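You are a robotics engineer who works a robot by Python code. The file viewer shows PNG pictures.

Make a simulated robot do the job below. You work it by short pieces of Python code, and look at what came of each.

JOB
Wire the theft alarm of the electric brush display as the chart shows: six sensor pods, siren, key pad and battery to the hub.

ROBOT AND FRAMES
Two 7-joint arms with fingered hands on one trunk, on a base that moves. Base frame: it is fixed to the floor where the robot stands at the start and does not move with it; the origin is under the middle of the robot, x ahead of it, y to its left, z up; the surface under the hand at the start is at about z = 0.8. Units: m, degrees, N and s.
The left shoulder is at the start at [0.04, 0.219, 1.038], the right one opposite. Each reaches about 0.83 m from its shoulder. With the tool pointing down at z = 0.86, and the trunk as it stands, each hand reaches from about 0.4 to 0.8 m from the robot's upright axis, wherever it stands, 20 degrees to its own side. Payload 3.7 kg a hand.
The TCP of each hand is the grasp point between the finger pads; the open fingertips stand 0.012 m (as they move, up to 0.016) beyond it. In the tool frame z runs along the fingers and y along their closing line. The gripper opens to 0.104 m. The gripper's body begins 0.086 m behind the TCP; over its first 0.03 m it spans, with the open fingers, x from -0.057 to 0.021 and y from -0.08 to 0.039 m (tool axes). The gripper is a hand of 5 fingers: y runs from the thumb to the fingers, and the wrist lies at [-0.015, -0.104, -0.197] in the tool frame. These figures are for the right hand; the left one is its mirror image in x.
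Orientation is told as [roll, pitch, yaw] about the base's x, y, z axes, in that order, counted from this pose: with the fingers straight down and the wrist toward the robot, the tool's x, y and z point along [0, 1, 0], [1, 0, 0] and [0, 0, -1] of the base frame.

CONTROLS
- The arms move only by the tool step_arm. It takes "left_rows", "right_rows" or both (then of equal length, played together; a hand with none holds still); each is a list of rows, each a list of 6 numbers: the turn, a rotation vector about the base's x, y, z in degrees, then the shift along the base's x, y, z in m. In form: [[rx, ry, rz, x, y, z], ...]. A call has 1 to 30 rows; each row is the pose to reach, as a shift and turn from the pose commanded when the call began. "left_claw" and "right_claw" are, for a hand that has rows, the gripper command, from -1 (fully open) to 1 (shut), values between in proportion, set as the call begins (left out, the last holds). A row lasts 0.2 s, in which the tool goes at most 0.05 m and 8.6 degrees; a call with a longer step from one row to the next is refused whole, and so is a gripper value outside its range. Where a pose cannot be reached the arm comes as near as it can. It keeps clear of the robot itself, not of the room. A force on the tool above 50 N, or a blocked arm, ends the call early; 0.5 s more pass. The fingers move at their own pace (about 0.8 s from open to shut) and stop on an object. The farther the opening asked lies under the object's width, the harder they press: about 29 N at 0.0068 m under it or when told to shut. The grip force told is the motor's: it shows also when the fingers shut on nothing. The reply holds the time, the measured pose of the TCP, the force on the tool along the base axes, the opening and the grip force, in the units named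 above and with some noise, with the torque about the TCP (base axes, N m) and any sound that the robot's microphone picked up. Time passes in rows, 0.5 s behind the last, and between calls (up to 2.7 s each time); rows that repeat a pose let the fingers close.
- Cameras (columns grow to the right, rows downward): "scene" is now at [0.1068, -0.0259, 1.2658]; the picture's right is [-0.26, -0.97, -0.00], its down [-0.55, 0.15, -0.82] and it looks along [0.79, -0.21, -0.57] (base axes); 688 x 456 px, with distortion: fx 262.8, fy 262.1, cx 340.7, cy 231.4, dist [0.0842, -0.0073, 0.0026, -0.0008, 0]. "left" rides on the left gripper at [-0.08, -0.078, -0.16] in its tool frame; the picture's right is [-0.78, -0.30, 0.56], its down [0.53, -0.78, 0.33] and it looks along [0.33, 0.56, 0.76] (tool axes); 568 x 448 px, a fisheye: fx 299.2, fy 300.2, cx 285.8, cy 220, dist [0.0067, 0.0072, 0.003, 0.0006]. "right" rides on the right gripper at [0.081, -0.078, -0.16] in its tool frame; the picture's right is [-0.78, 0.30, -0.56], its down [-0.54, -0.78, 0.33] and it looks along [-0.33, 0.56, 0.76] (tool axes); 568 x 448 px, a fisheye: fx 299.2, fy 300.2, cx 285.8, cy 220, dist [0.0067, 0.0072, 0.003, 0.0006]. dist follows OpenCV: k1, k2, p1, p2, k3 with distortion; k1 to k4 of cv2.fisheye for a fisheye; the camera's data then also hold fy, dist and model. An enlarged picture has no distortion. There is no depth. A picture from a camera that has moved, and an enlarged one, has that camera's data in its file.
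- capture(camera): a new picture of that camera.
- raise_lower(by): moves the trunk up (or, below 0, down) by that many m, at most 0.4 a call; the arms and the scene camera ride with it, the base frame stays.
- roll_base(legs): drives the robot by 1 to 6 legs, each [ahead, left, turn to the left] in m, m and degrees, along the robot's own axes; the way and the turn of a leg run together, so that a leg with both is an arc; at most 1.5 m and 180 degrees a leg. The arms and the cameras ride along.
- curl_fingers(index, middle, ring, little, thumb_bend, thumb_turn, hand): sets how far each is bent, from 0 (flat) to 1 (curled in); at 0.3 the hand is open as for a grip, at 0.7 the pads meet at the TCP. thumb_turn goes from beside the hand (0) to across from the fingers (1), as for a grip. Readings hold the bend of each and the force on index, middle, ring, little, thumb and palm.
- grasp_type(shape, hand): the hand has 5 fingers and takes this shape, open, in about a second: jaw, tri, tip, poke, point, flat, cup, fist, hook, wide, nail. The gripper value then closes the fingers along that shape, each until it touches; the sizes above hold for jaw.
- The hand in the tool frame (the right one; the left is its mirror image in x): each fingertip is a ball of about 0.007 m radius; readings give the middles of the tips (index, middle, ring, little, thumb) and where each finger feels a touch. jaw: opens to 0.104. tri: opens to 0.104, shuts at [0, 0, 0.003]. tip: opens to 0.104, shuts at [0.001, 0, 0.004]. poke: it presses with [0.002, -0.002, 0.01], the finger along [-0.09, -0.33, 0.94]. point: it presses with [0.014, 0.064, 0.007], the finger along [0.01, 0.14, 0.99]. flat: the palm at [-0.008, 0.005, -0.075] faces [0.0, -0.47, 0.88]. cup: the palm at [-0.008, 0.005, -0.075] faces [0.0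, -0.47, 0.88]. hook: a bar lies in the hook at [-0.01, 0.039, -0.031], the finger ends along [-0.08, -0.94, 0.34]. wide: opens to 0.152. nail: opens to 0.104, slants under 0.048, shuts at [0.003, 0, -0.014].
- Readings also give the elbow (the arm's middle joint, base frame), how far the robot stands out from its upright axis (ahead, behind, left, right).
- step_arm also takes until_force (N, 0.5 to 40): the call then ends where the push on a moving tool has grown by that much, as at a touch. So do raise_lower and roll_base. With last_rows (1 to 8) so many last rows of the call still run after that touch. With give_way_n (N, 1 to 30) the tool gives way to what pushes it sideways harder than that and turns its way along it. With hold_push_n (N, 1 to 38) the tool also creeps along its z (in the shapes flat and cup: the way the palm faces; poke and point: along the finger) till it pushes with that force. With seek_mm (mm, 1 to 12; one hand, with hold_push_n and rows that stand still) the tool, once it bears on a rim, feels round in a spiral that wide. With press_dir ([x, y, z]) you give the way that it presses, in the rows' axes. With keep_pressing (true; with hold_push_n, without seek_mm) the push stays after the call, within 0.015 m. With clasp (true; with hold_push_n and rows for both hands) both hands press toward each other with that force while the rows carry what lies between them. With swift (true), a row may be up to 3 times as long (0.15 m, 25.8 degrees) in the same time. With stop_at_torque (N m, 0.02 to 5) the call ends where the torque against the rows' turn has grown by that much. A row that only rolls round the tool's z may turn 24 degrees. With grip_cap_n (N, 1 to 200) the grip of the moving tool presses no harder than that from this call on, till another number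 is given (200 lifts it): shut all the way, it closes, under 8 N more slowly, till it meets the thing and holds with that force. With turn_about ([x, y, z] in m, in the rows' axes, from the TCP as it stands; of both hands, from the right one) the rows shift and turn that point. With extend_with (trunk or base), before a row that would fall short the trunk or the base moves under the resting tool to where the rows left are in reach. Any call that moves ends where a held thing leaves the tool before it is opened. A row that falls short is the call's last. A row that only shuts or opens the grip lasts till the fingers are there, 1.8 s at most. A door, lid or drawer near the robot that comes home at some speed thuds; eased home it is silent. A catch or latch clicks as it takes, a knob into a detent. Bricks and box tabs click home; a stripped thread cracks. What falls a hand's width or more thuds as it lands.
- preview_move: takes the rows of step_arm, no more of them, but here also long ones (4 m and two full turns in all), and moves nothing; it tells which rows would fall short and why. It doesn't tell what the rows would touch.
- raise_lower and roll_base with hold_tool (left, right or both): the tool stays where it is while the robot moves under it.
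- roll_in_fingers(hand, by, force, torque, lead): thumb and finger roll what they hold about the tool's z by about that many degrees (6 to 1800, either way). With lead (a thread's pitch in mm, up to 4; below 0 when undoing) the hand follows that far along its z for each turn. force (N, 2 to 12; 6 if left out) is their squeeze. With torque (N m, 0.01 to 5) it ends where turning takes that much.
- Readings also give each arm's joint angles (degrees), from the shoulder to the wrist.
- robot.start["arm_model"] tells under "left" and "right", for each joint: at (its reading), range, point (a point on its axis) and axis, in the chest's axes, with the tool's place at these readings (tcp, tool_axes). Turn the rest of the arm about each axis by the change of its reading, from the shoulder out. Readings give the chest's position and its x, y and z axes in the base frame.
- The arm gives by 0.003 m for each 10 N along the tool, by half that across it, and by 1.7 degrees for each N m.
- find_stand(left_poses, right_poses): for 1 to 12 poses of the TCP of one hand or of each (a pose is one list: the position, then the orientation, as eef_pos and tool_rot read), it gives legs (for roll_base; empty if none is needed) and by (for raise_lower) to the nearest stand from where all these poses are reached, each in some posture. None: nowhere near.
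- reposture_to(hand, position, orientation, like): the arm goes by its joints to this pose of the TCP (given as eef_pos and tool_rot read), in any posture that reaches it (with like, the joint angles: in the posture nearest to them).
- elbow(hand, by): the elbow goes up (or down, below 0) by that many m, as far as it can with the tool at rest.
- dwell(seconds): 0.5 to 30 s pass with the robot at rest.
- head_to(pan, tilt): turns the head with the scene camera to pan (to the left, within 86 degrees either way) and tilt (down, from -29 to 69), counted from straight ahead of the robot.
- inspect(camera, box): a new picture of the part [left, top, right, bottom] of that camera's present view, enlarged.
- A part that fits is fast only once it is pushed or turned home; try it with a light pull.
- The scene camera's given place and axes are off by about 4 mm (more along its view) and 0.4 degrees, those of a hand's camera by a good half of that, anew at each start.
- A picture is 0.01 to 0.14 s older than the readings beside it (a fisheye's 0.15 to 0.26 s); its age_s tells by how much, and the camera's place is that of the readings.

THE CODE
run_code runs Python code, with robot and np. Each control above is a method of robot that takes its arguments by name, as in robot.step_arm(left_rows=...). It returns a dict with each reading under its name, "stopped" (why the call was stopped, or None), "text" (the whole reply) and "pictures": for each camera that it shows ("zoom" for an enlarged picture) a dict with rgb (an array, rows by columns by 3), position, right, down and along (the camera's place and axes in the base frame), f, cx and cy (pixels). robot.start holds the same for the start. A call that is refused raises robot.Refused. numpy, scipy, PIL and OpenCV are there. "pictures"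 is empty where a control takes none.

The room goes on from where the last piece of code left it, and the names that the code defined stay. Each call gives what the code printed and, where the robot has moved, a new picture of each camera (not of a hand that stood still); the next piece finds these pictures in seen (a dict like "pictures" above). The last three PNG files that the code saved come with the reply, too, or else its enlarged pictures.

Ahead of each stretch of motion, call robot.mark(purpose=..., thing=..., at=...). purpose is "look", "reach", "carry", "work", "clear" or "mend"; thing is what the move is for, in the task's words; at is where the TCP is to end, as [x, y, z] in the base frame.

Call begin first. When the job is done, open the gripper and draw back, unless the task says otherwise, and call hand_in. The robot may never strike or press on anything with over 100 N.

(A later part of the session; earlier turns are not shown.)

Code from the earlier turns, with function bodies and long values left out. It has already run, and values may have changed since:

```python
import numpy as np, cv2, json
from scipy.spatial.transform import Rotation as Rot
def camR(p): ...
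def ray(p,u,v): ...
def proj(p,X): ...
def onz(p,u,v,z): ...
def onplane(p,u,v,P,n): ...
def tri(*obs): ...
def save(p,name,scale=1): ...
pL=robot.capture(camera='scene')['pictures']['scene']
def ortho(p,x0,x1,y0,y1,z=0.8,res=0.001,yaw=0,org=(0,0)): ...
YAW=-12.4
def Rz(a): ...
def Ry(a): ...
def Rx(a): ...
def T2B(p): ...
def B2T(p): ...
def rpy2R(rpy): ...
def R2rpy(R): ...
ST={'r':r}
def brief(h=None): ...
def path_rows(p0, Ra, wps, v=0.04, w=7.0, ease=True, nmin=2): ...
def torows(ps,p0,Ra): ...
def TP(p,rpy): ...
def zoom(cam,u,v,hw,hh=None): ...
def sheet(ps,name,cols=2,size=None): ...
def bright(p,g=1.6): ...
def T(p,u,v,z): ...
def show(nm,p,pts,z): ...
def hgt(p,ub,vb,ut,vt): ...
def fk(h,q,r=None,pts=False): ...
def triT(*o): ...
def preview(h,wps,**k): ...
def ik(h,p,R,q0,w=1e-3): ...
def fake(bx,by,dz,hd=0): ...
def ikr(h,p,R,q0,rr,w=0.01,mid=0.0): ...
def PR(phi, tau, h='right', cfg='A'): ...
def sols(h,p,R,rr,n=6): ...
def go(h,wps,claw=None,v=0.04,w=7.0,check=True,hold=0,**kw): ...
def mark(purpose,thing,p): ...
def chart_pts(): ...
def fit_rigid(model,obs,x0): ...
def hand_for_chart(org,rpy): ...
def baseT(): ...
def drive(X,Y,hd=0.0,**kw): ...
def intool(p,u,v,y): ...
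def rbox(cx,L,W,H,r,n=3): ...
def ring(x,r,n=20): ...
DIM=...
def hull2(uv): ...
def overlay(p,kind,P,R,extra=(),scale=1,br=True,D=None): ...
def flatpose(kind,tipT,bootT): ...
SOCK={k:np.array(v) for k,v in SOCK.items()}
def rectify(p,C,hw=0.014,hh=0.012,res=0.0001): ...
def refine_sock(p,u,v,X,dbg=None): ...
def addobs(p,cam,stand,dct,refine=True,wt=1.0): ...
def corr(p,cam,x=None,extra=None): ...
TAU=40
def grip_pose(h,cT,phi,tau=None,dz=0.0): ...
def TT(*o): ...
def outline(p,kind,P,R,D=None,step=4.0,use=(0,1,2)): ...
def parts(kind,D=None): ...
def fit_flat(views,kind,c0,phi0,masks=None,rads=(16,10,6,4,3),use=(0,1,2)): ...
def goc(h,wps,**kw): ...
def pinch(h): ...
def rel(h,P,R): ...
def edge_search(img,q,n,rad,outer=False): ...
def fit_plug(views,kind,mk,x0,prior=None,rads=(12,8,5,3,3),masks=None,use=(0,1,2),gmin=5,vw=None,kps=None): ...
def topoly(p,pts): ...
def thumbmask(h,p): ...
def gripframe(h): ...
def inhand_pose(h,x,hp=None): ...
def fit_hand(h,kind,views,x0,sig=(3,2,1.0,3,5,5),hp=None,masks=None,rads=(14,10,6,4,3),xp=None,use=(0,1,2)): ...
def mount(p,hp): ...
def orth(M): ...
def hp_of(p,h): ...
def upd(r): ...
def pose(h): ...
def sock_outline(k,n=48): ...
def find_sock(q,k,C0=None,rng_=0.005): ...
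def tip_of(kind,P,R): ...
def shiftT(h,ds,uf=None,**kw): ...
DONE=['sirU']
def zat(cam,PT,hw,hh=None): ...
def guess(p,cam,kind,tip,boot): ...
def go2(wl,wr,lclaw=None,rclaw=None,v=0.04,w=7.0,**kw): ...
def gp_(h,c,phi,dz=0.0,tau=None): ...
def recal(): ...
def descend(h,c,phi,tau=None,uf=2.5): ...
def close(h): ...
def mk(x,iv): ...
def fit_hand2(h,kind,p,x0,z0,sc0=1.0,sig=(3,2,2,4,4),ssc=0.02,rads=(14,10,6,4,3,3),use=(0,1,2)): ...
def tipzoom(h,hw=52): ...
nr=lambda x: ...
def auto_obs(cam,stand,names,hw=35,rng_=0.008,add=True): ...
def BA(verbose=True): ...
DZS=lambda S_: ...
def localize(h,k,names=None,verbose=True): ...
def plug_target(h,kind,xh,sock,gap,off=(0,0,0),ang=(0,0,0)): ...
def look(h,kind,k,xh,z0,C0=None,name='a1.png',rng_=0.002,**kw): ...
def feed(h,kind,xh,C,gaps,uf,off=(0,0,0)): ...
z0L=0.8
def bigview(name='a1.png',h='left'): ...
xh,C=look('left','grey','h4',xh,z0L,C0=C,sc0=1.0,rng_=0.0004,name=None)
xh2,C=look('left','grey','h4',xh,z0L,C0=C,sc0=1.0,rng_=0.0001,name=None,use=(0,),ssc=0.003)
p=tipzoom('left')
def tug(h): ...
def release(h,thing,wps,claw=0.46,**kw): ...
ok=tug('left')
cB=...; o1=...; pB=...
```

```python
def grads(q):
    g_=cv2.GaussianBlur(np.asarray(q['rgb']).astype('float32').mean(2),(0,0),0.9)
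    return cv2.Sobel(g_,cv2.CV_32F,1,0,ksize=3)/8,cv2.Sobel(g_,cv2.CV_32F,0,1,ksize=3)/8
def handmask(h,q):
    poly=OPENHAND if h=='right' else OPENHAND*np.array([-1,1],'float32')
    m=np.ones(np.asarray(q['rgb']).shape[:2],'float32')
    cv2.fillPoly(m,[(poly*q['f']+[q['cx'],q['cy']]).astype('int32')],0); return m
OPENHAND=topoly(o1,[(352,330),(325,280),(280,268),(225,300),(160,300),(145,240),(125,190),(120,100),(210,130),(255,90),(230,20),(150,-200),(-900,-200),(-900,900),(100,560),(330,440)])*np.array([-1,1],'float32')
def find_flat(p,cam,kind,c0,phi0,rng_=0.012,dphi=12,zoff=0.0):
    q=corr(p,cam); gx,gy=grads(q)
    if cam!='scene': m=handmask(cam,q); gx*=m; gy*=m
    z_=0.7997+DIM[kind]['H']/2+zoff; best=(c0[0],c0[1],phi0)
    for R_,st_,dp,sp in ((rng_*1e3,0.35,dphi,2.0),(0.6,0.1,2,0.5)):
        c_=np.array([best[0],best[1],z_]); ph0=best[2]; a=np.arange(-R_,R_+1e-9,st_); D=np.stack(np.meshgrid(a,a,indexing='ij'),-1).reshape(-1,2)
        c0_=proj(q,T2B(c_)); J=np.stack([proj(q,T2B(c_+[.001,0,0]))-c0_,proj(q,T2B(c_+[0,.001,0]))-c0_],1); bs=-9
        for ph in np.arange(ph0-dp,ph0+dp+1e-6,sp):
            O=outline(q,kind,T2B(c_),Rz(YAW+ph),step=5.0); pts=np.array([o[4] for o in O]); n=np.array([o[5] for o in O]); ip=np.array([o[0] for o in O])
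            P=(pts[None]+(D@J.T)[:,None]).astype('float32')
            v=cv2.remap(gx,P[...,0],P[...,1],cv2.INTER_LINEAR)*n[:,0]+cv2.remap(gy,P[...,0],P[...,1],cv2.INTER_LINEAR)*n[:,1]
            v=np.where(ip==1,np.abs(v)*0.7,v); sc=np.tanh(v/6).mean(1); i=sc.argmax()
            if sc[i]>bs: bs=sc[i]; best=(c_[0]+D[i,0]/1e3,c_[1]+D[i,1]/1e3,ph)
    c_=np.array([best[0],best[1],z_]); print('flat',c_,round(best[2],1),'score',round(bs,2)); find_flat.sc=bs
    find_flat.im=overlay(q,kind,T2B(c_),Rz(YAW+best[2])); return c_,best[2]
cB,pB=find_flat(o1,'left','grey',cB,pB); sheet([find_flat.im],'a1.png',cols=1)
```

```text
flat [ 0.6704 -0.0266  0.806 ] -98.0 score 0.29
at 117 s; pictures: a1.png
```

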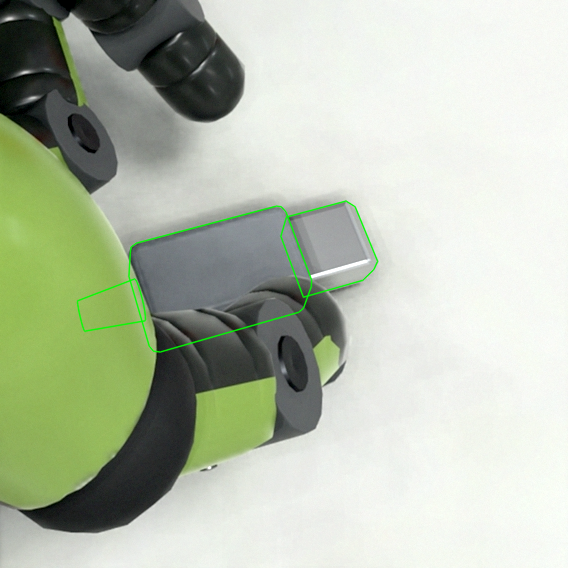

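```python
Z0={'left':0.8,'right':-2.0}
def fit_hand2(h,kind,p,x0,z0,sc0=1.0,sig=(3,2,0.5,2,4,4),ssc=0.003,rads=(14,10,6,4,3,3),use=(0,1,2),wide=False):
    v=corr(p,h); hp=hp_of(p,h); xp=np.array(x0,float); xp[2]=z0; xp[3]=xp[3]*0.5
    def mk(x,iv):
        P,R=inhand_pose(h,x,hp); return P,R*(1+x[6]/100),None
    best=None
    starts=[(0,0),(1.5,0),(-1.5,0),(0,1.5),(0,-1.5),(3,0),(-3,0),(0,3),(0,-3)]
    for dx,dy in starts:
        x,e,n=fit_plug([v],kind,mk,np.r_[xp+[dx,dy,0,0,0,0],(sc0-1)*100],prior=lambda x:np.r_[(x[:6]-xp)/np.array(sig),(x[6]/100+1-sc0)/ssc],rads=rads,masks=[thumbmask(h,v)],use=use)
        q_=e/max(n[0],1)**2+(1 if abs(x[2]-z0)>2.5 or abs(x[6])>2 else 0)
        if best is None or q_<best[0]: best=(q_,x,e,n,fit_plug.sd)
        if e<0.3 and q_<1: break
    _,x,e,n,sd=best; xf=x[:6]
    D=DIM[kind]; tip=xf[:3]+Rot.from_euler('xyz',xf[3:6],degrees=True).as_matrix()[:,0]*(D['L']/2+D['tl'])*1e3
    print('in hand',xf.round(2),'sc',x[6].round(2),'tip',tip.round(2),'res',round(e,2),n)
    fit_hand2.res=e; P,R,_=mk(x,0)
    return xf,overlay(v,kind,P,R),(P,orth(R),None)
def pick(h,c,phi,thing,tau=None):
    mark('reach',thing,gp_(h,c,phi,0,tau)[0]); r=descend(h,c,phi,tau); pick.open=tipzoom(h)
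    z_=pinch(h)[2]
    if z_>0.8125: print('STOPPED HIGH'); return False
    close(h); pick.closed=tipzoom(h); return True
def lift(h,kind,thing,at,d=(0,0,0.04)):
    p0,Ra=pose(h); mark('carry',thing,at)
    go(h,[(p0+T2B([0,0,0.012]),Ra),(p0+T2B(d),Ra)],v=0.022); brief(h)
    p=tipzoom(h); xh,im,_=fit_hand2(h,kind,p,[0,0,0,0,0,0],Z0[h]); lift.im=im; return xh
def check(h,kind,k,xh,name=None,**kw):
    C=localize(h,k); return look(h,kind,k,xh,Z0[h],C0=C,rng_=0.0006,name=name,**kw)
if pick('left',cB,pB,'other plug of the hub 4 lead'):
    xh=lift('left','grey','hub 4 lead to the pink pod',T2B(SOCK['pink']-[0.03,0,0]),d=(-0.005,0.015,0.05))
    wps=[gp_('left',[0.675,0.15],-65,0.11),gp_('left',[0.72,0.30],-20,0.14),plug_target('left','grey',xh,SOCK['pink'],0.035,off=(0,0,0.003)),plug_target('left','grey',xh,SOCK['pink'],0.008)]
    go('left',wps,v=0.04,hold=2); brief('left')
    xh,C=check('left','grey','pink',xh)
    sheet([bright(pick.open),lift.im]+look.ims,'a1.png')
```

```text
left T [ 0.6715 -0.0254  0.8102] rpyT [-40.    0.   -8.3] F [0.2 1.  0. ] w 0.0242 g 10.2 ff [3.9, 0.0, 0.1, 0.1, 3.8, 0.1] 
   q [66.3, 28.5, -101.5, 83.0, 34.9, -16.8, 96.3] elbowT [0.442 0.351 1.08 ]
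stopped stopped in row 6 (left hand): the force on the tool changed by as much as was asked; the commanded pose now lies on the row's line, as far along as the tool got t 119.4 []
pinch [ 0.6711 -0.028   0.8071] [[-0.0019, 0.0081, 0.002], None, None, None, [-0.0016, -0.0081, 0.0009]]
closed w 0.0184 g 12.8 [9.4, 0.0, 0.0, 0.1, 9.8, 0.0] [[-0.0004, 0.0072, 0.0028], None, None, None, [-0.0002, -0.0078, 0.0028]]
z0 -1.47736747946281
left T [ 0.6658 -0.0098  0.8622] rpyT [-40.2   0.   -8.2] F [1.  1.  0.3] w 0.0186 g 13.2 ff [9.7, 0.0, 0.0, 0.0, 9.7, 0.1] 
   q [72.9, 34.2, -102.5, 92.5, 40.2, -20.6, 95.1] elbowT [0.441 0.377 1.114]
stopped None t 121.4 []
in hand [-1.77  0.33  0.61 -0.61 -0.32 -0.28] sc -0.34 tip [25.08  0.2   0.76] res 0.11 [126]
left T [0.7898 0.3452 0.9409] rpyT [-39.5  -1.   90.4] F [-0.9 -0.3  0. ] w 0.0171 g 13.0 ff [10.4, 0.0, 0.0, 0.1, 10.5, 0.0] 
   q [68.2, 41.1, -77.5, 82.0, 21.3, -87.8, 146.9] elbowT [0.413 0.409 1.111]
stopped None t 125.5 []
loc ['pink', 'blue'] ex [ 1.02 -1.09  0.14 -0.04 -0.03 -0.01] sd [0.45 0.52 0.27] maxres 0.1 C [0.8257 0.3457 0.9386]
in hand [-0.52  0.35  0.58 -1.54 -0.84  0.86] sc -0.2 tip [26.32  0.75  0.97] res 0.12 [108]
socket [0.8256 0.3457 0.9386] score 0.89 | tip-socket mm [-6.87  0.45 -0.23] ang [-0.5 -0.3  1.2]
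at 126 s; pictures: scene, left, a1.png
```

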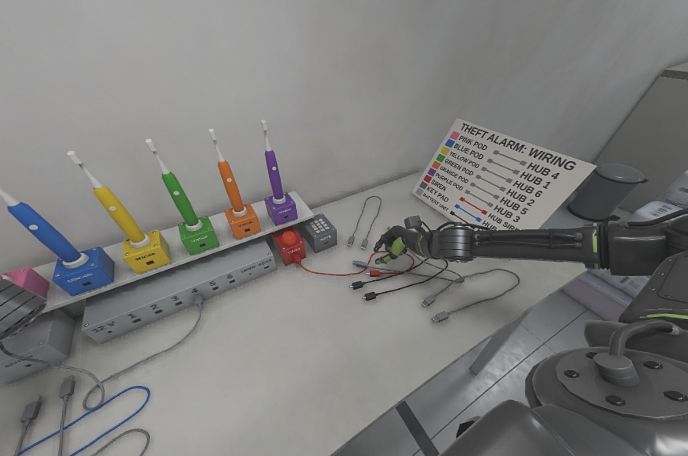

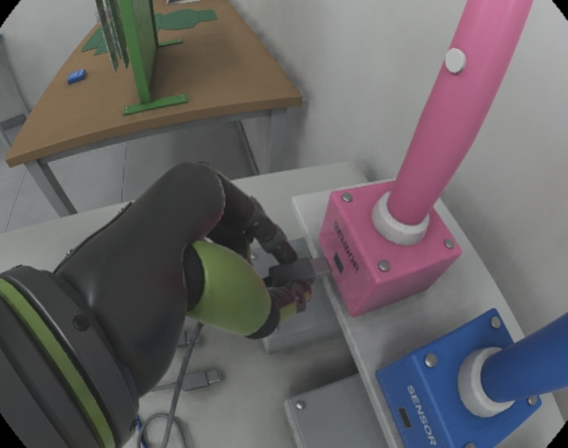

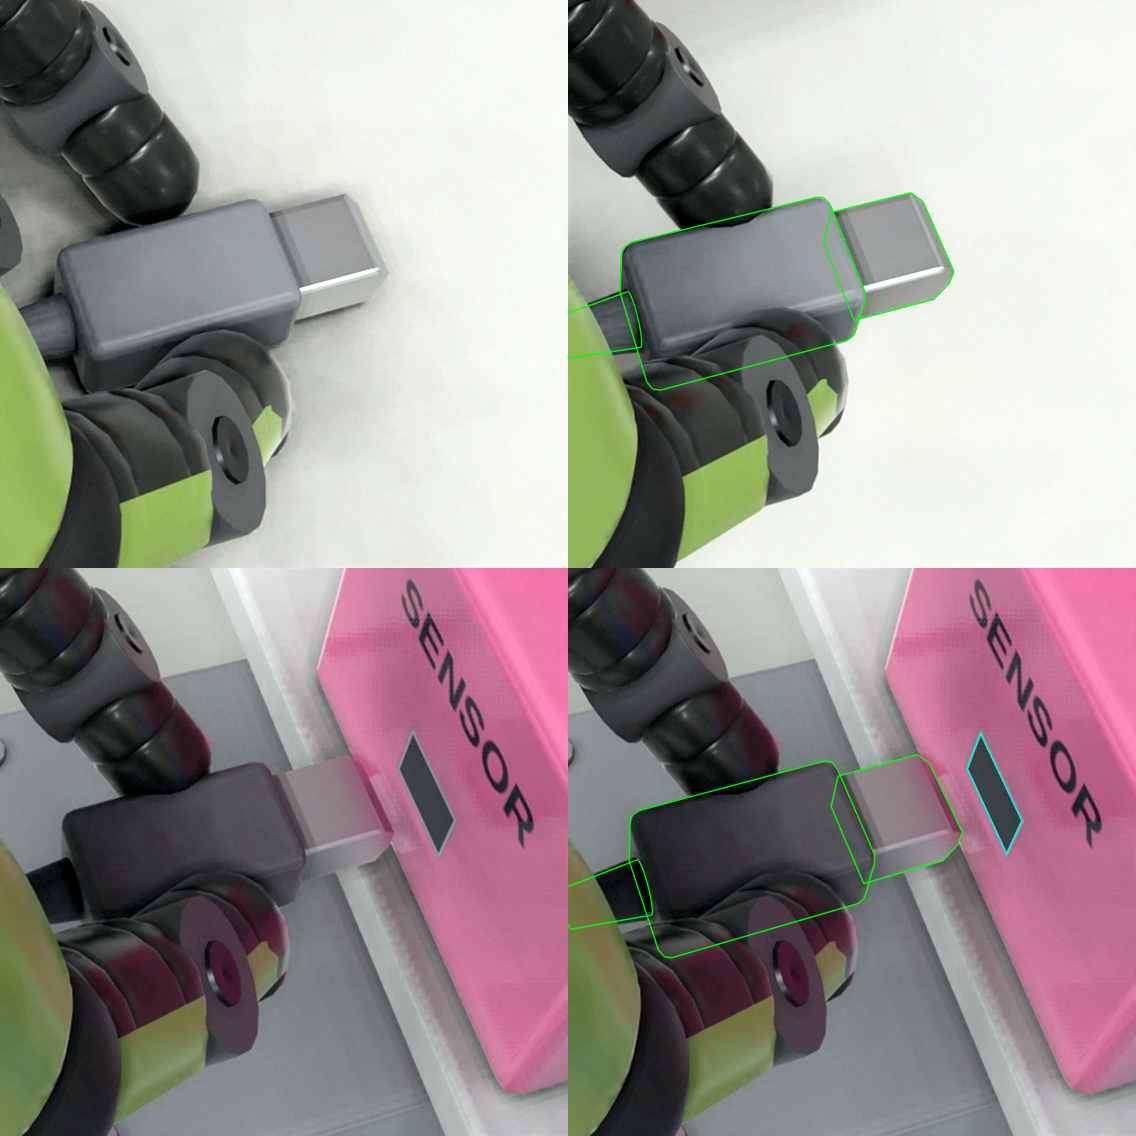

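```python
def insert(h,kind,k,xh,C,thing):
    tl=DIM[kind]['tl']; mark('work',thing,plug_target(h,kind,xh,C,-tl)[0])
    g0=-look.err[0]/1e3
    gaps=[g_ for g_ in (0.008,0.005,0.003,0.0015,0,-0.0015,-0.003,-0.0045,-0.006) if g_<g0-0.0008]
    r=feed(h,kind,xh,C,gaps,5)
    C=localize(h,k); xh2,C=look(h,kind,k,xh,xh[2],C0=C,rng_=0.0001,name=None,use=(0,)); insert.ims=look.ims
    return xh2,C
def press(h,kind,xh,depth=None,dy=None,dz=None):
    tl=DIM[kind]['tl']; depth=look.err[0]/1e3 if depth is None else depth
    # bring the plug's middle onto the socket's axis
    if dy is None: dy=np.clip(-(look.err[1]/1e3-0.027*np.radians(look.ang[2])),-0.0018,0.0018)*0.8
    if dz is None: dz=np.clip(-(look.err[2]/1e3+0.027*np.radians(look.ang[1])),-0.0018,0.0018)*0.6
    tot=tl-depth+0.0057; xs=list(np.arange(0.0015,tot-0.001,0.002))+[tot]
    print('press',round(tot,4),round(dy,4),round(dz,4))
    r=shiftT(h,[[x_,dy,dz] for x_ in xs],uf=14); press.p=tipzoom(h)
    return 'snap' in str(r.get('heard'))
xh2,C=insert('left','grey','pink',xh,C,'hub 4 lead into the pink pod')
ims=list(insert.ims); ok=False
if look.err[0]>2.5:
    if press('left','grey',xh2): ok=tug('left'); ims+=[bright(press.p),bright(tug.p)]
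print('OK',ok); sheet(ims,'a1.png')
```

```text
left T [0.8022 0.3457 0.9413] rpyT [-39.   -1.4  89.2] F [-3.  -0.6  1.5] w 0.0166 g 28.7 ff [17.7, 0.0, 0.0, 0.0, 17.7, 0.0] 
   q [68.8, 39.5, -77.3, 78.2, 21.4, -85.4, 144.4] elbowT [0.42  0.405 1.11 ]
stopped None t 127.8 []
heard None
loc ['blue'] ex [ 0.83 -0.77  0.44 -0.03 -0.03 -0.  ] sd [0.65 0.58 1.43] maxres 0.1 C [0.8259 0.3454 0.9383]
in hand [-1.71  0.36  0.32 -2.22 -2.41  0.27] sc -0.25 tip [25.11  0.49  1.45] res 0.18 [47]
socket [0.8259 0.3453 0.9383] score 0.32 | tip-socket mm [3.87 0.57 0.97] ang [-0.8 -1.4 -0.6]
press 0.0148 -0.0007 -0.0002
left T [0.8126 0.3456 0.9433] rpyT [-38.7  -1.4  89.4] F [-12.5   0.2   1.8] w 0.0151 g 29.0 ff [26.5, 0.0, 0.1, 0.1, 27.5, 0.1] 
   q [69.4, 37.5, -76.9, 74.1, 21.6, -84.1, 142.9] elbowT [0.426 0.392 1.111]
stopped None t 129.9 ['heard: snap']
['heard: snap']
left T [0.8097 0.3449 0.9407] rpyT [-39.1  -1.4  89.2] F [0.5 0.3 1.3] w 0.0161 g 14.4 ff [10.4, 0.0, 0.0, 0.0, 9.3, 0.0] 
   q [70.2, 38.7, -78.8, 76.6, 22.3, -84.6, 144.6] elbowT [0.428 0.399 1.113]
stopped None t 131.2 []
pull [0.4283 0.8928 0.86  ]
left T [0.8105 0.345  0.9401] rpyT [-39.2  -1.5  89.1] F [3.  0.2 1. ] w 0.0155 g 28.9 ff [22.9, 0.0, 0.0, 0.0, 23.4, 0.0] 
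   q [70.1, 38.9, -78.8, 76.9, 22.3, -84.6, 144.6] elbowT [0.428 0.399 1.113]
stopped None t 132.2 []
pull [3.7837 0.2073 1.07  ]
OK True
at 132 s; pictures: scene, left, a1.png
```

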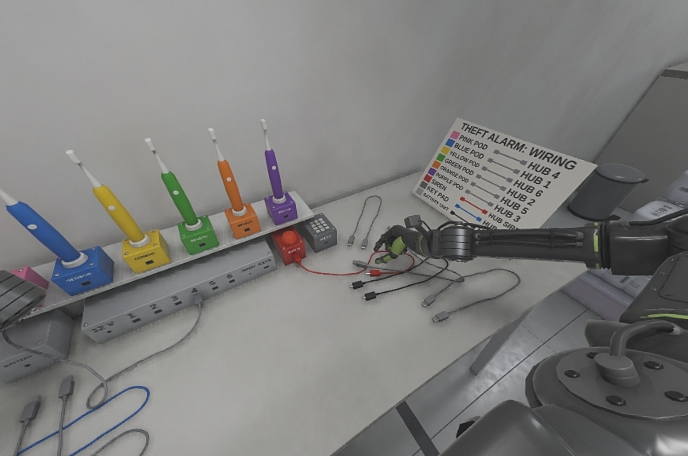

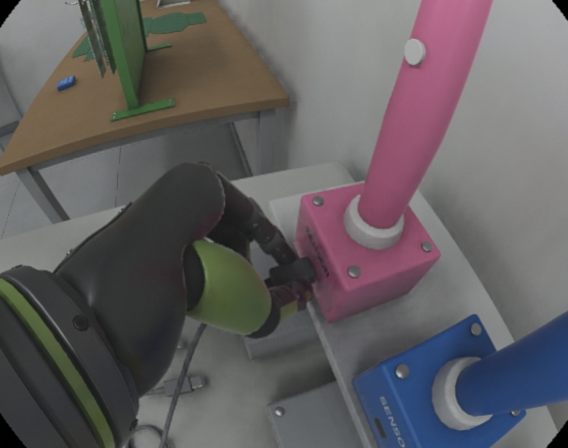

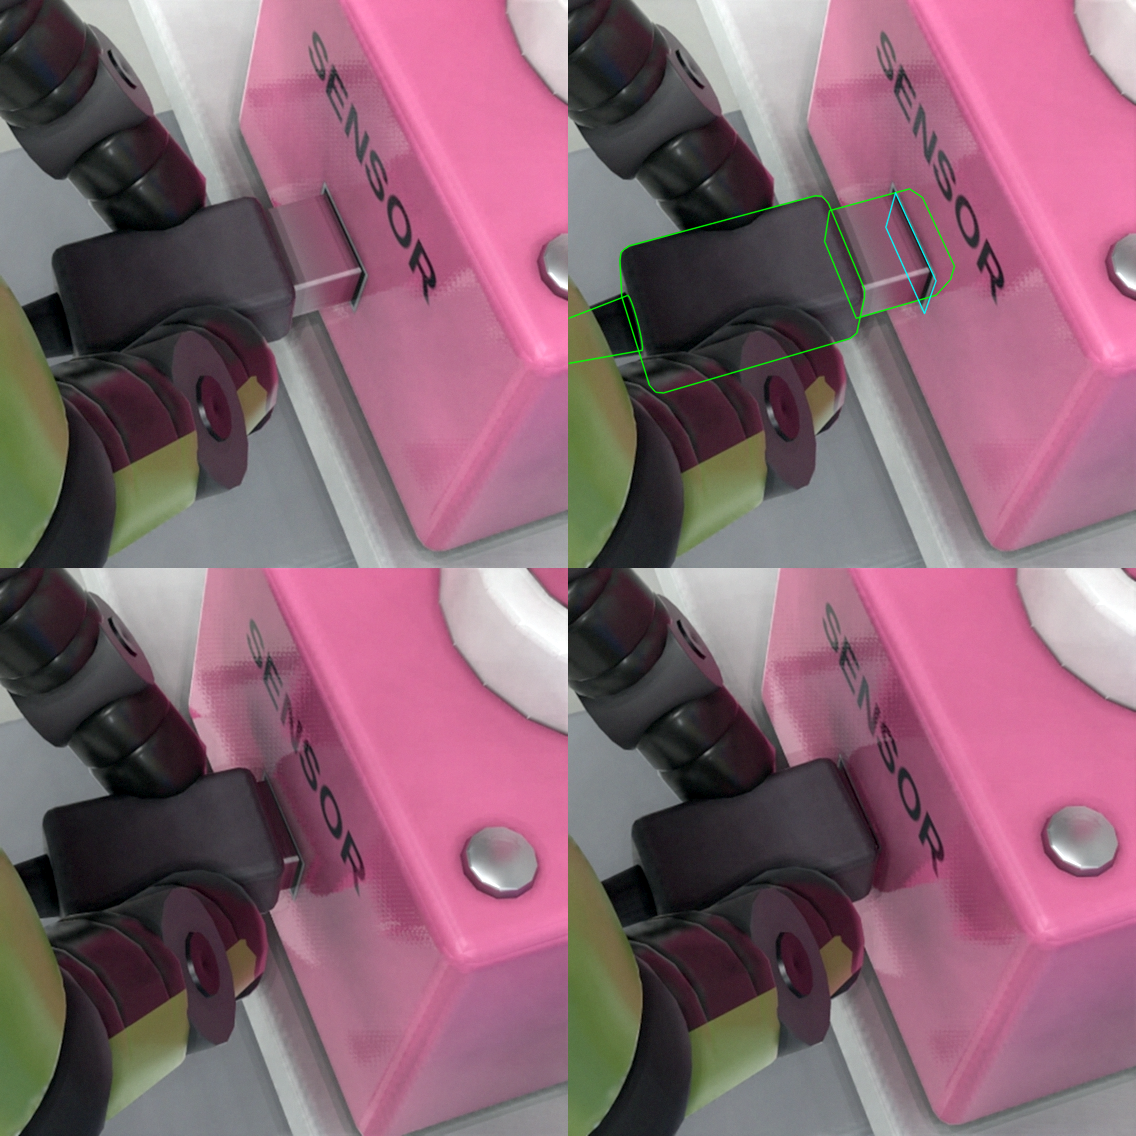

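```python
DONE.append('pink')
w0=release('left','hub 4 lead in the pink pod',None)
go('left',w0+[gp_('left',[0.66,0.40],-25,0.19)],v=0.035,hold=1); brief('left')
o1=zoom('right',300,310,70); o2=zat('scene',[0.61,-0.42,0.806],48); o3=zoom('left',230,190,150)
sheet([bright(release.p),bright(o1),bright(o3),bright(o2)],'a1.png')
```

```text
left T [0.6594 0.4    1.0005] rpyT [-40.    0.   65.1] F [-0.3  0.4  0.7] w 0.027 g 0.0 ff [0.0, 0.1, 0.0, 0.1, 0.1, 0.0] 
   q [64.3, 80.7, -73.6, 118.4, 31.2, -64.4, 131.6] elbowT [0.248 0.526 1.178]
stopped None t 135.5 []
at 136 s; pictures: scene, left, a1.png
```

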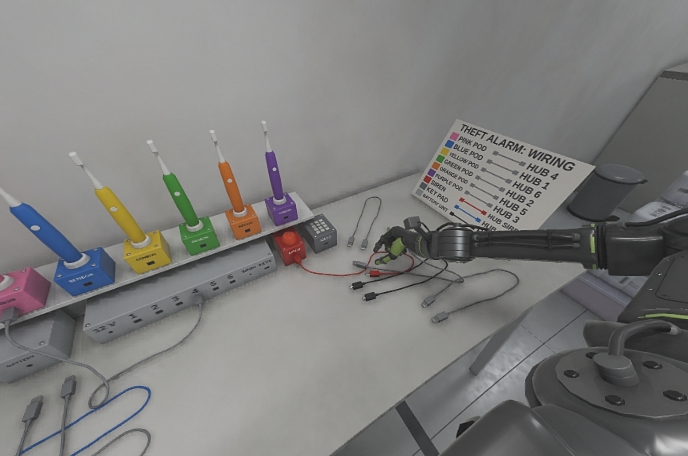

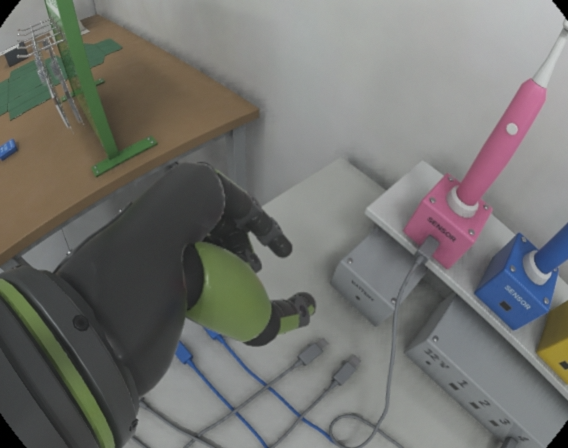

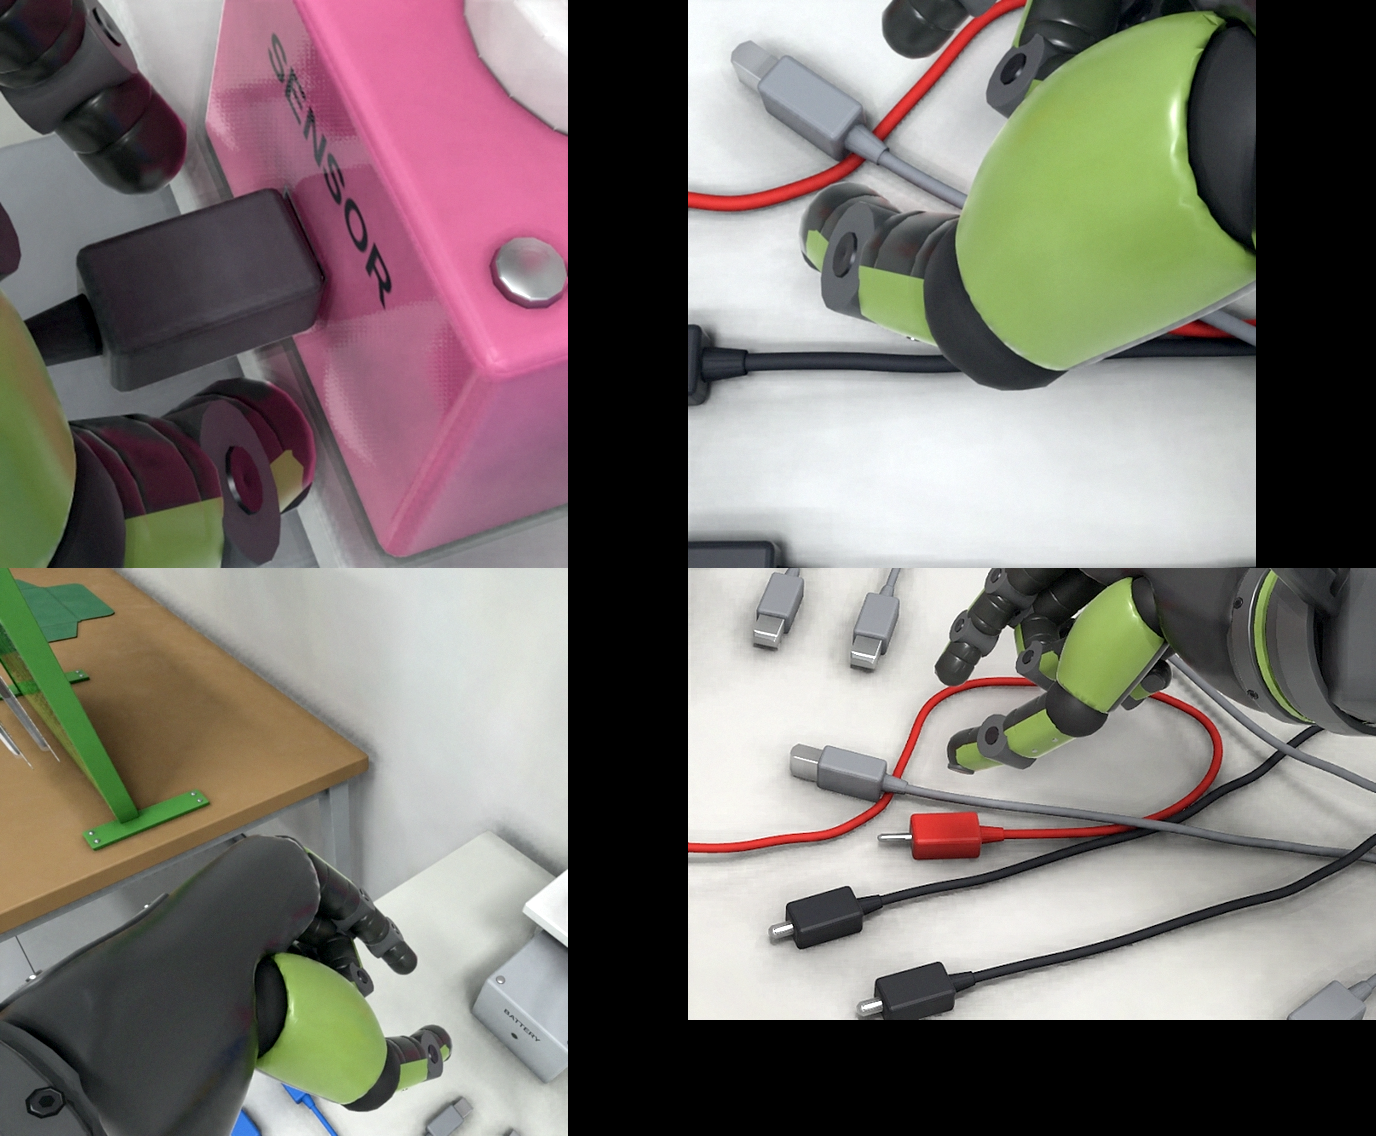

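```python
o4=zoom('scene',455,275,33,22); o5=zoom('scene',425,268,24,16); o6=zoom('left',230,415,33); o7=zoom('scene',105,420,54,36)
sheet([bright(o4),bright(o5),bright(o6),bright(o7)],'a1.png')
```

```text
at 136 s; pictures: a1.png
```

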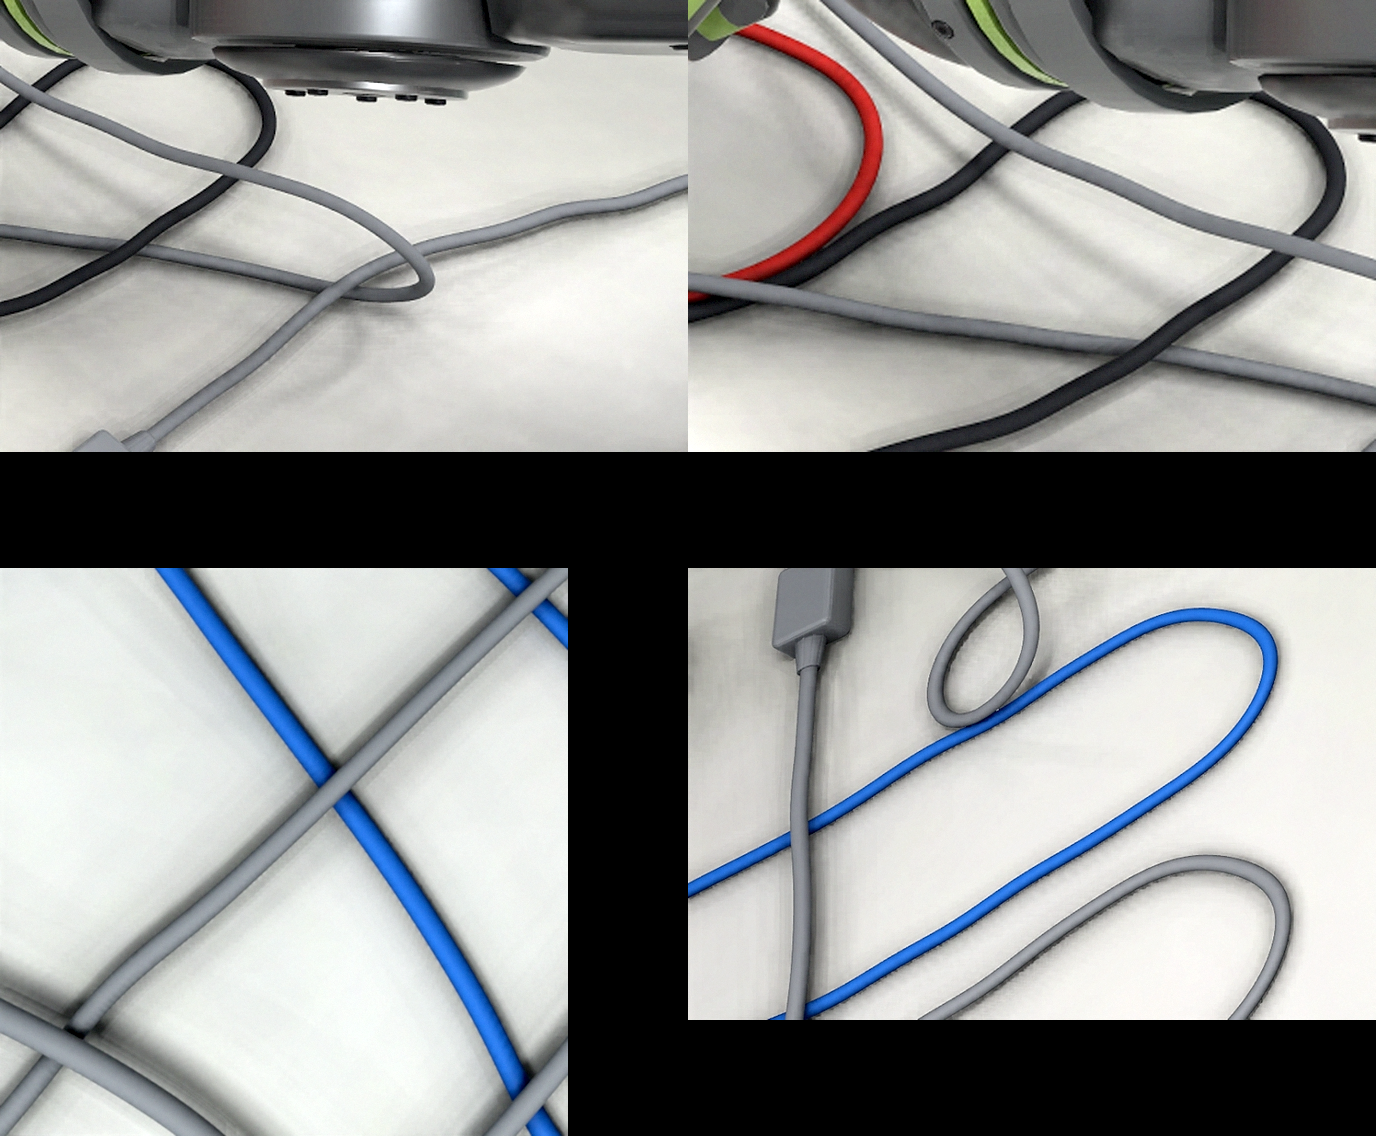

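```python
qL=corr(seen['left'],'left')
print('wood corner',TT((seen['left'],'left',260,112),(pL,'scene',511/1.5,216/1.5)))
for nm,(u,v) in dict(c1=(511,216),front=(50,153),edge=(395,275),foot=(438,238)).items(): print(nm,T(corr(pL,'scene'),u/1.5,v/1.5,0.8),T(corr(pL,'scene'),u/1.5,v/1.5,0.75))
print('green foot',T(qL,97,168,0.76),T(qL,155,142,0.76),'edge',T(qL,0,258,0.75))
DIM['red']=dict(L=.0278,W=.0158,H=.0127,tl=.0139,tr=.00175)
DIM['black']=dict(L=.0277,W=.0157,H=.0126,tl=.0105,tr=.00275)
c0,p0_=guess(o2,'scene','black',(81,367),(193,332)); cK,pK=find_flat(o2,'scene','black',c0,p0_,rng_=0.004); i1=find_flat.im
o1=zat('right',cK,45); cK,pK=find_flat(o1,'right','black',cK,pK,rng_=0.005,dphi=4)
sheet([i1,find_flat.im],'a1.png')
```

```text
wood corner (array([0.973 , 0.8133, 0.7887]), array([0.0031, 0.0031]))
c1 [0.9537 0.8    0.8   ] [1.0483 0.8814 0.75  ]
front [0.2717 2.4446 0.8   ] [0.2915 2.7066 0.75  ]
edge [0.5256 0.7829 0.8   ] [0.5732 0.8623 0.75  ]
foot [0.7187 0.8544 0.8   ] [0.7876 0.9417 0.75  ]
green foot [0.5971 0.9224 0.76  ] [0.7415 0.9061 0.76  ] edge [0.3142 0.8562 0.75  ]
flat [ 0.6039 -0.3084  0.806 ] 78.0 score 0.89
flat [ 0.6032 -0.3074  0.806 ] 78.0 score 0.61
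at 136 s; pictures: a1.png
```

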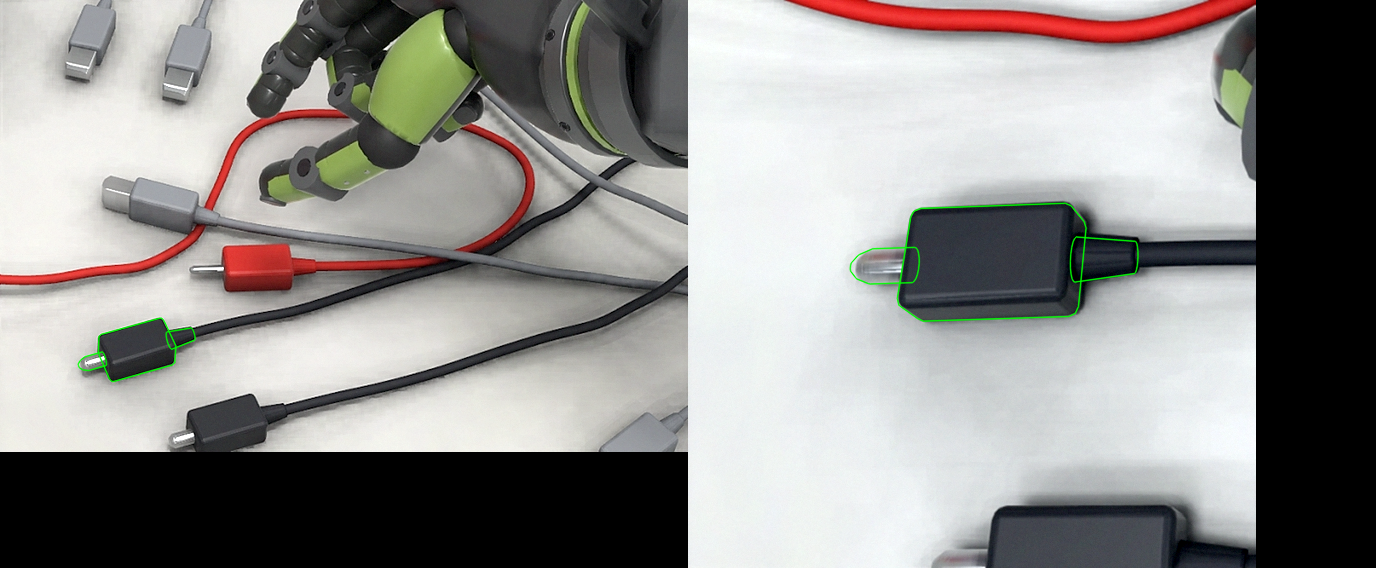

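```python
def lift(h,kind,thing,at,d=(0,0,0.04),tau=None):
    p0,Ra=pose(h); mark('carry',thing,at)
    go(h,[(p0+T2B([0,0,0.012]),Ra),(p0+T2B(d),Ra)],v=0.022); brief(h)
    p=tipzoom(h); xh,im,_=fit_hand2(h,kind,p,[0,0,0,0,(tau or TAU)-TAU,0],Z0[h]); lift.im=im; return xh
def hover(h,kind,c,phi,tau=None,rng_=0.006,dphi=6):
    o=zoom(h,272 if h=='right' else 300,288,62); c,phi=find_flat(o,h,kind,c,phi,rng_=rng_,dphi=dphi); return c,phi
mark('reach','black battery lead',gp_('right',cK,pK)[0])
go2([gp_('left',[0.56,0.27],-70,0.22)],[gp_('right',cK+[0,-0.01,0],pK-5,0.05,34),gp_('right',cK,pK,0.022,34)],rclaw=0.46,v=0.03)
brief()
cK2,pK2=hover('right','black',cK,pK); ims=[find_flat.im]
if np.linalg.norm(cK2-cK)<0.004 and pick('right',cK2,pK2,'black battery lead',tau=34):
    xh=lift('right','black','black lead to hub 12 V',T2B(SOCK['V12']-[0.03,0,0]),d=(-0.005,0.02,0.03),tau=34)
    ims+=[bright(pick.open),bright(pick.closed),lift.im]
sheet(ims,'a1.png')
```

```text
left T [0.5577 0.2745 1.0331] rpyT [-39.9  -0.1  20. ] F [-0.2  0.5  0.1] w 0.027 g 0.0 ff [0.0, 0.1, 0.0, 0.0, 0.1, 0.0] 
   q [62.1, 95.5, -68.7, 133.6, 61.7, -35.4, 87.2] elbowT [0.172 0.536 1.211]
right T [ 0.6037 -0.3109  0.8341] rpyT [ 33.9  -0.  -11.9] F [-0.6  0.6  0.7] w 0.0283 g 0.1 ff [0.0, 0.1, 0.0, 0.1, 0.0, 0.0] 
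   q [54.0, 76.6, -88.7, 103.9, 46.2, -12.5, 78.3] elbowT [ 0.253 -0.526  1.142]
stopped None t 138.1 []
flat [ 0.6044 -0.309   0.806 ] 80.0 score 0.47
right T [ 0.6047 -0.3099  0.8127] rpyT [ 33.9   0.2 -10.2] F [ 0.1 -0.2 -0.1] w 0.0295 g 0.1 ff [0.1, 0.1, 0.0, 0.0, 0.7, 0.1] 
   q [54.3, 74.1, -91.8, 99.8, 49.5, -8.8, 73.6] elbowT [ 0.264 -0.521  1.135]
stopped stopped in row 6 (right hand): the force on the tool changed by as much as was asked; the commanded pose now lies on the row's line, as far along as the tool got t 140.0 []
pinch [ 0.6051 -0.3077  0.8094] [None, None, None, None, [-0.0045, -0.0243, 0.0119]]
closed w 0.0099 g 29.6 [27.2, 0.0, 0.0, 0.0, 27.2, 0.0] [[0.0014, 0.009, 0.0039], None, None, None, [-0.0005, -0.0066, 0.002]]
z0 -4.102836277758759
right T [ 0.597  -0.2912  0.8433] rpyT [ 33.9   0.1 -10.1] F [-0.2 -1.3 -0.3] w 0.0099 g 28.7 ff [27.3, 0.0, 0.0, 0.0, 27.2, 0.1] 
   q [53.7, 76.7, -87.1, 107.4, 45.3, -15.2, 78.6] elbowT [ 0.255 -0.522  1.144]
stopped None t 143.1 []
in hand [ 0.11 -1.4  -2.04  2.64 -5.42  1.36] sc -0.04 tip [24.35 -0.82  0.25] res 0.25 [104]
at 143 s; pictures: scene, right, left, a1.png
```

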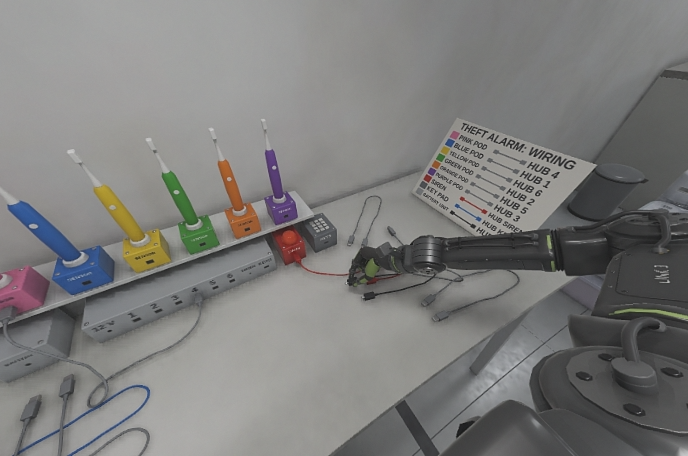

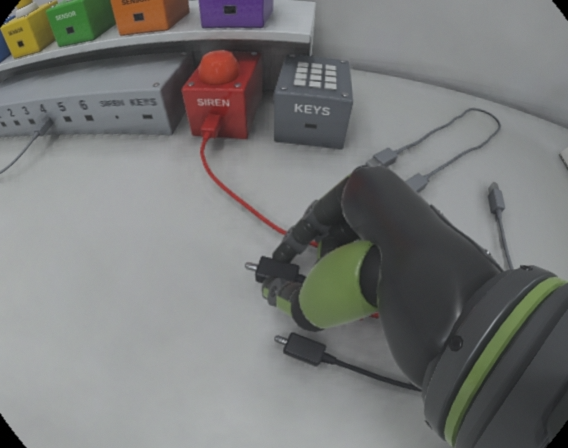

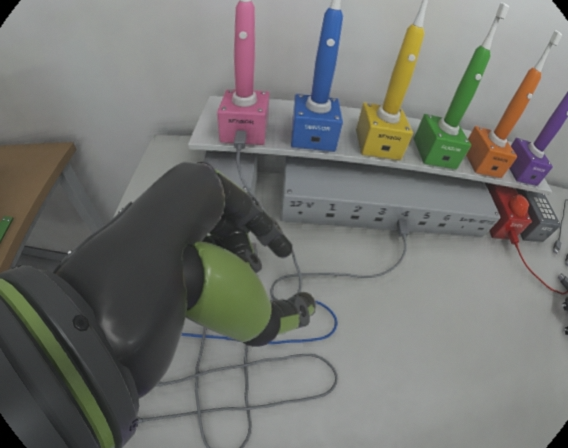

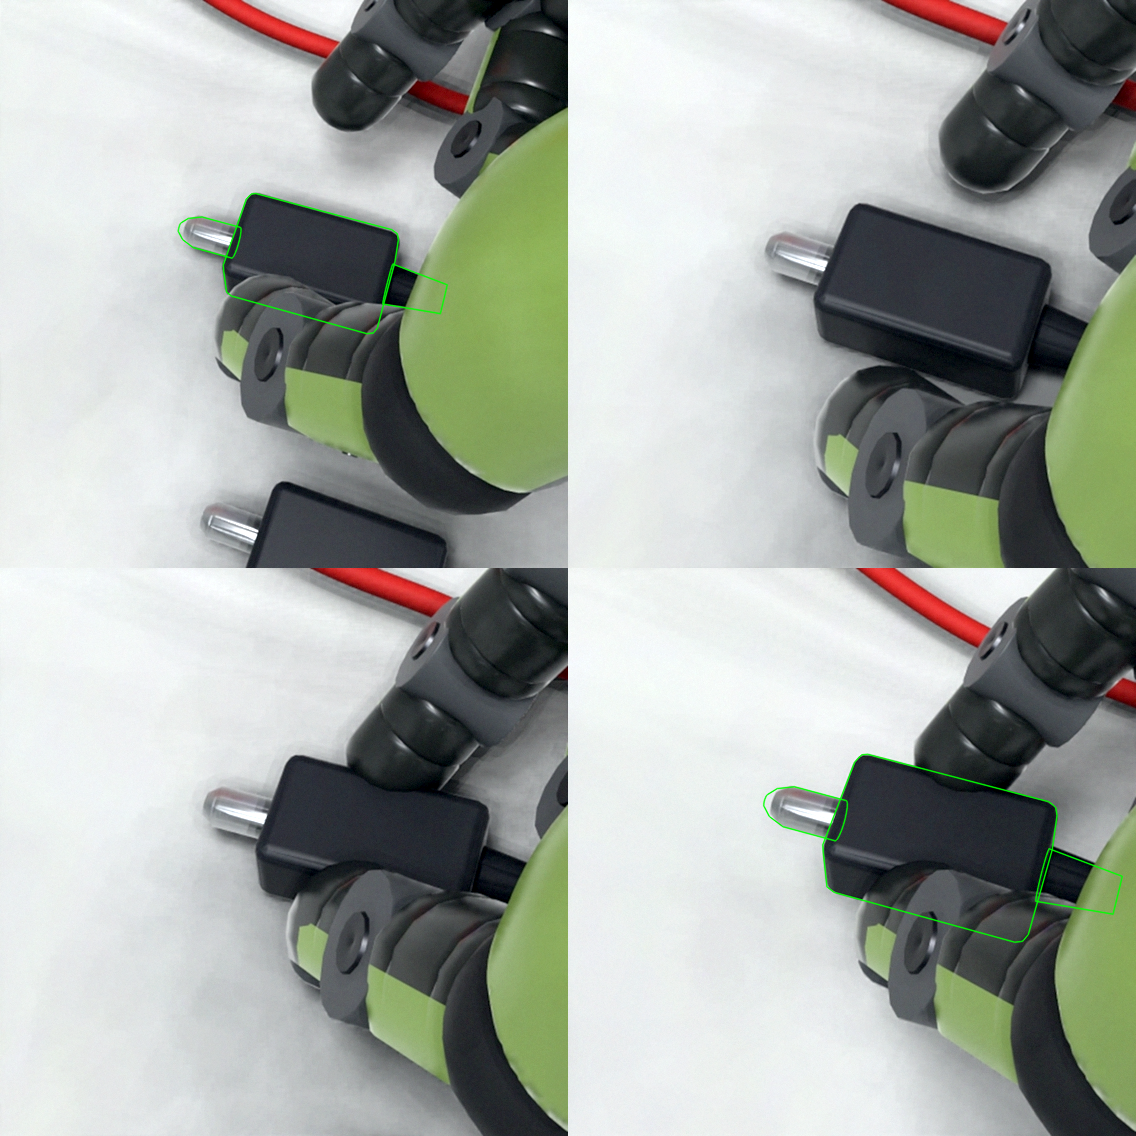

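```python
DIM['black']['tl']=0.0099
r=drive(0.14,0.36,until_force=4); brief('right')
o1=zat('scene',[0.57,-0.28,0.8],105); sheet([bright(o1)],'a1.png',cols=1)
```

```text
base [ 0.1427  0.3619 -0.2   ] None
right T [0.6013 0.073  0.8431] rpyT [33.9  0.1 -9.9] F [ 0.5 -0.7  0.2] w 0.01 g 28.8 ff [27.1, 0.1, 0.1, 0.0, 26.9, 0.1] 
   q [53.8, 76.6, -87.3, 107.3, 45.7, -15.1, 78.3] elbowT [ 0.259 -0.16   1.144]
stopped None t 151.3 []
at 152 s; pictures: scene, right, left, a1.png
```

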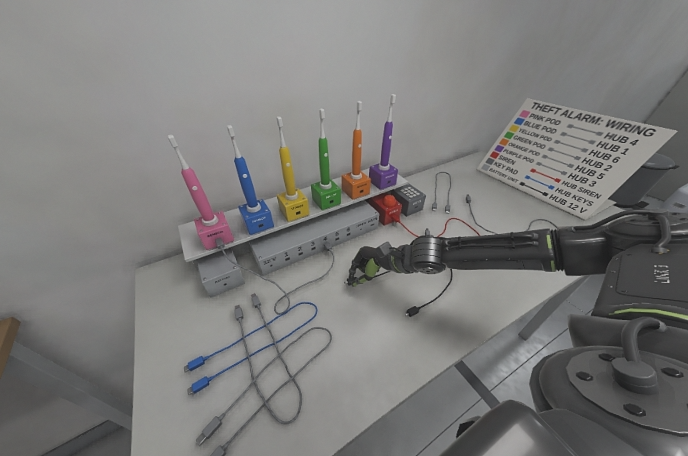

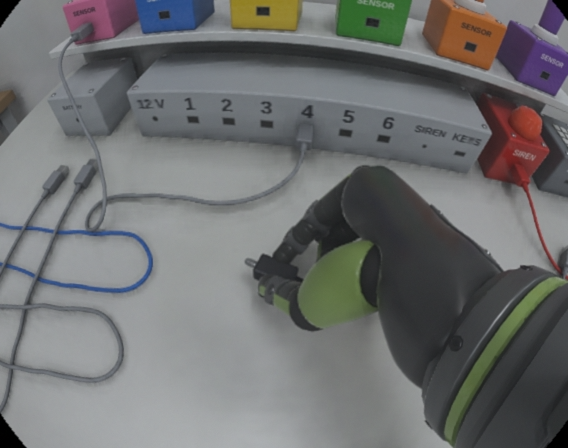

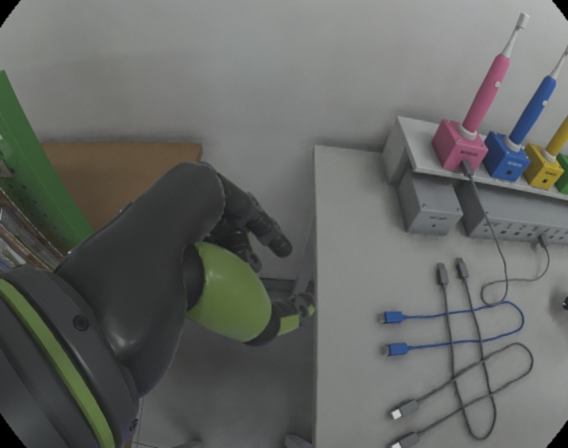

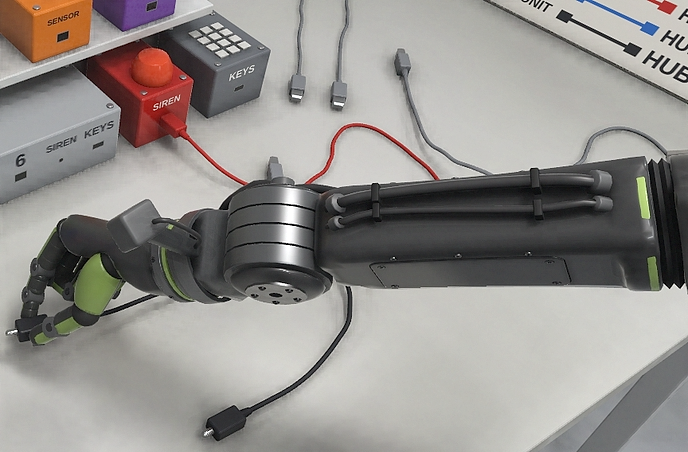

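```python
p=tipzoom('right'); xh,im,_=fit_hand2('right','black',p,xh,Z0['right'])
wps=[gp_('right',[0.655,0.18],40,0.045,36),plug_target('right','black',nr(xh),SOCK['V12'],0.035,off=(0,-0.008,0.006)),plug_target('right','black',nr(xh),SOCK['V12'],0.008)]
go('right',wps,v=0.035,hold=2); brief('right')
xh,C=check('right','black','V12',xh); sheet(look.ims,'a1.png')
```

```text
in hand [ 1.31 -1.41 -1.87  5.8  -6.52 -6.11] sc 0.55 tip [24.77 -3.92  0.83] res 0.23 [110]
right T [0.7368 0.2465 0.8366] rpyT [ 33.7   0.6 -83.8] F [-0.4  0.  -0.5] w 0.0095 g 28.7 ff [26.2, 0.0, 0.0, 0.0, 25.9, 0.0] 
   q [48.1, 10.3, -64.0, 75.9, -1.3, -100.6, 144.2] elbowT [0.423 0.105 0.992]
stopped None t 154.7 []
loc ['V12', 'h1', 'h2', 'h3', 'batU', 'blue', 'yellow'] ex [ 1.37  0.2   0.05  0.01  0.16 -0.13] sd [0.25 0.24 0.22] maxres 2.9 C [0.7715 0.2444 0.8318]
in hand [  3.6   -2.24  -1.91  13.11  -8.11 -14.66] sc 1.19 tip [26.34 -8.19  1.43] res 0.21 [111]
socket [0.7716 0.2444 0.8318] score 0.71 | tip-socket mm [-5.54 -2.99 -0.11] ang [12.1 -1.8 -8.4]
at 155 s; pictures: scene, right, a1.png
```

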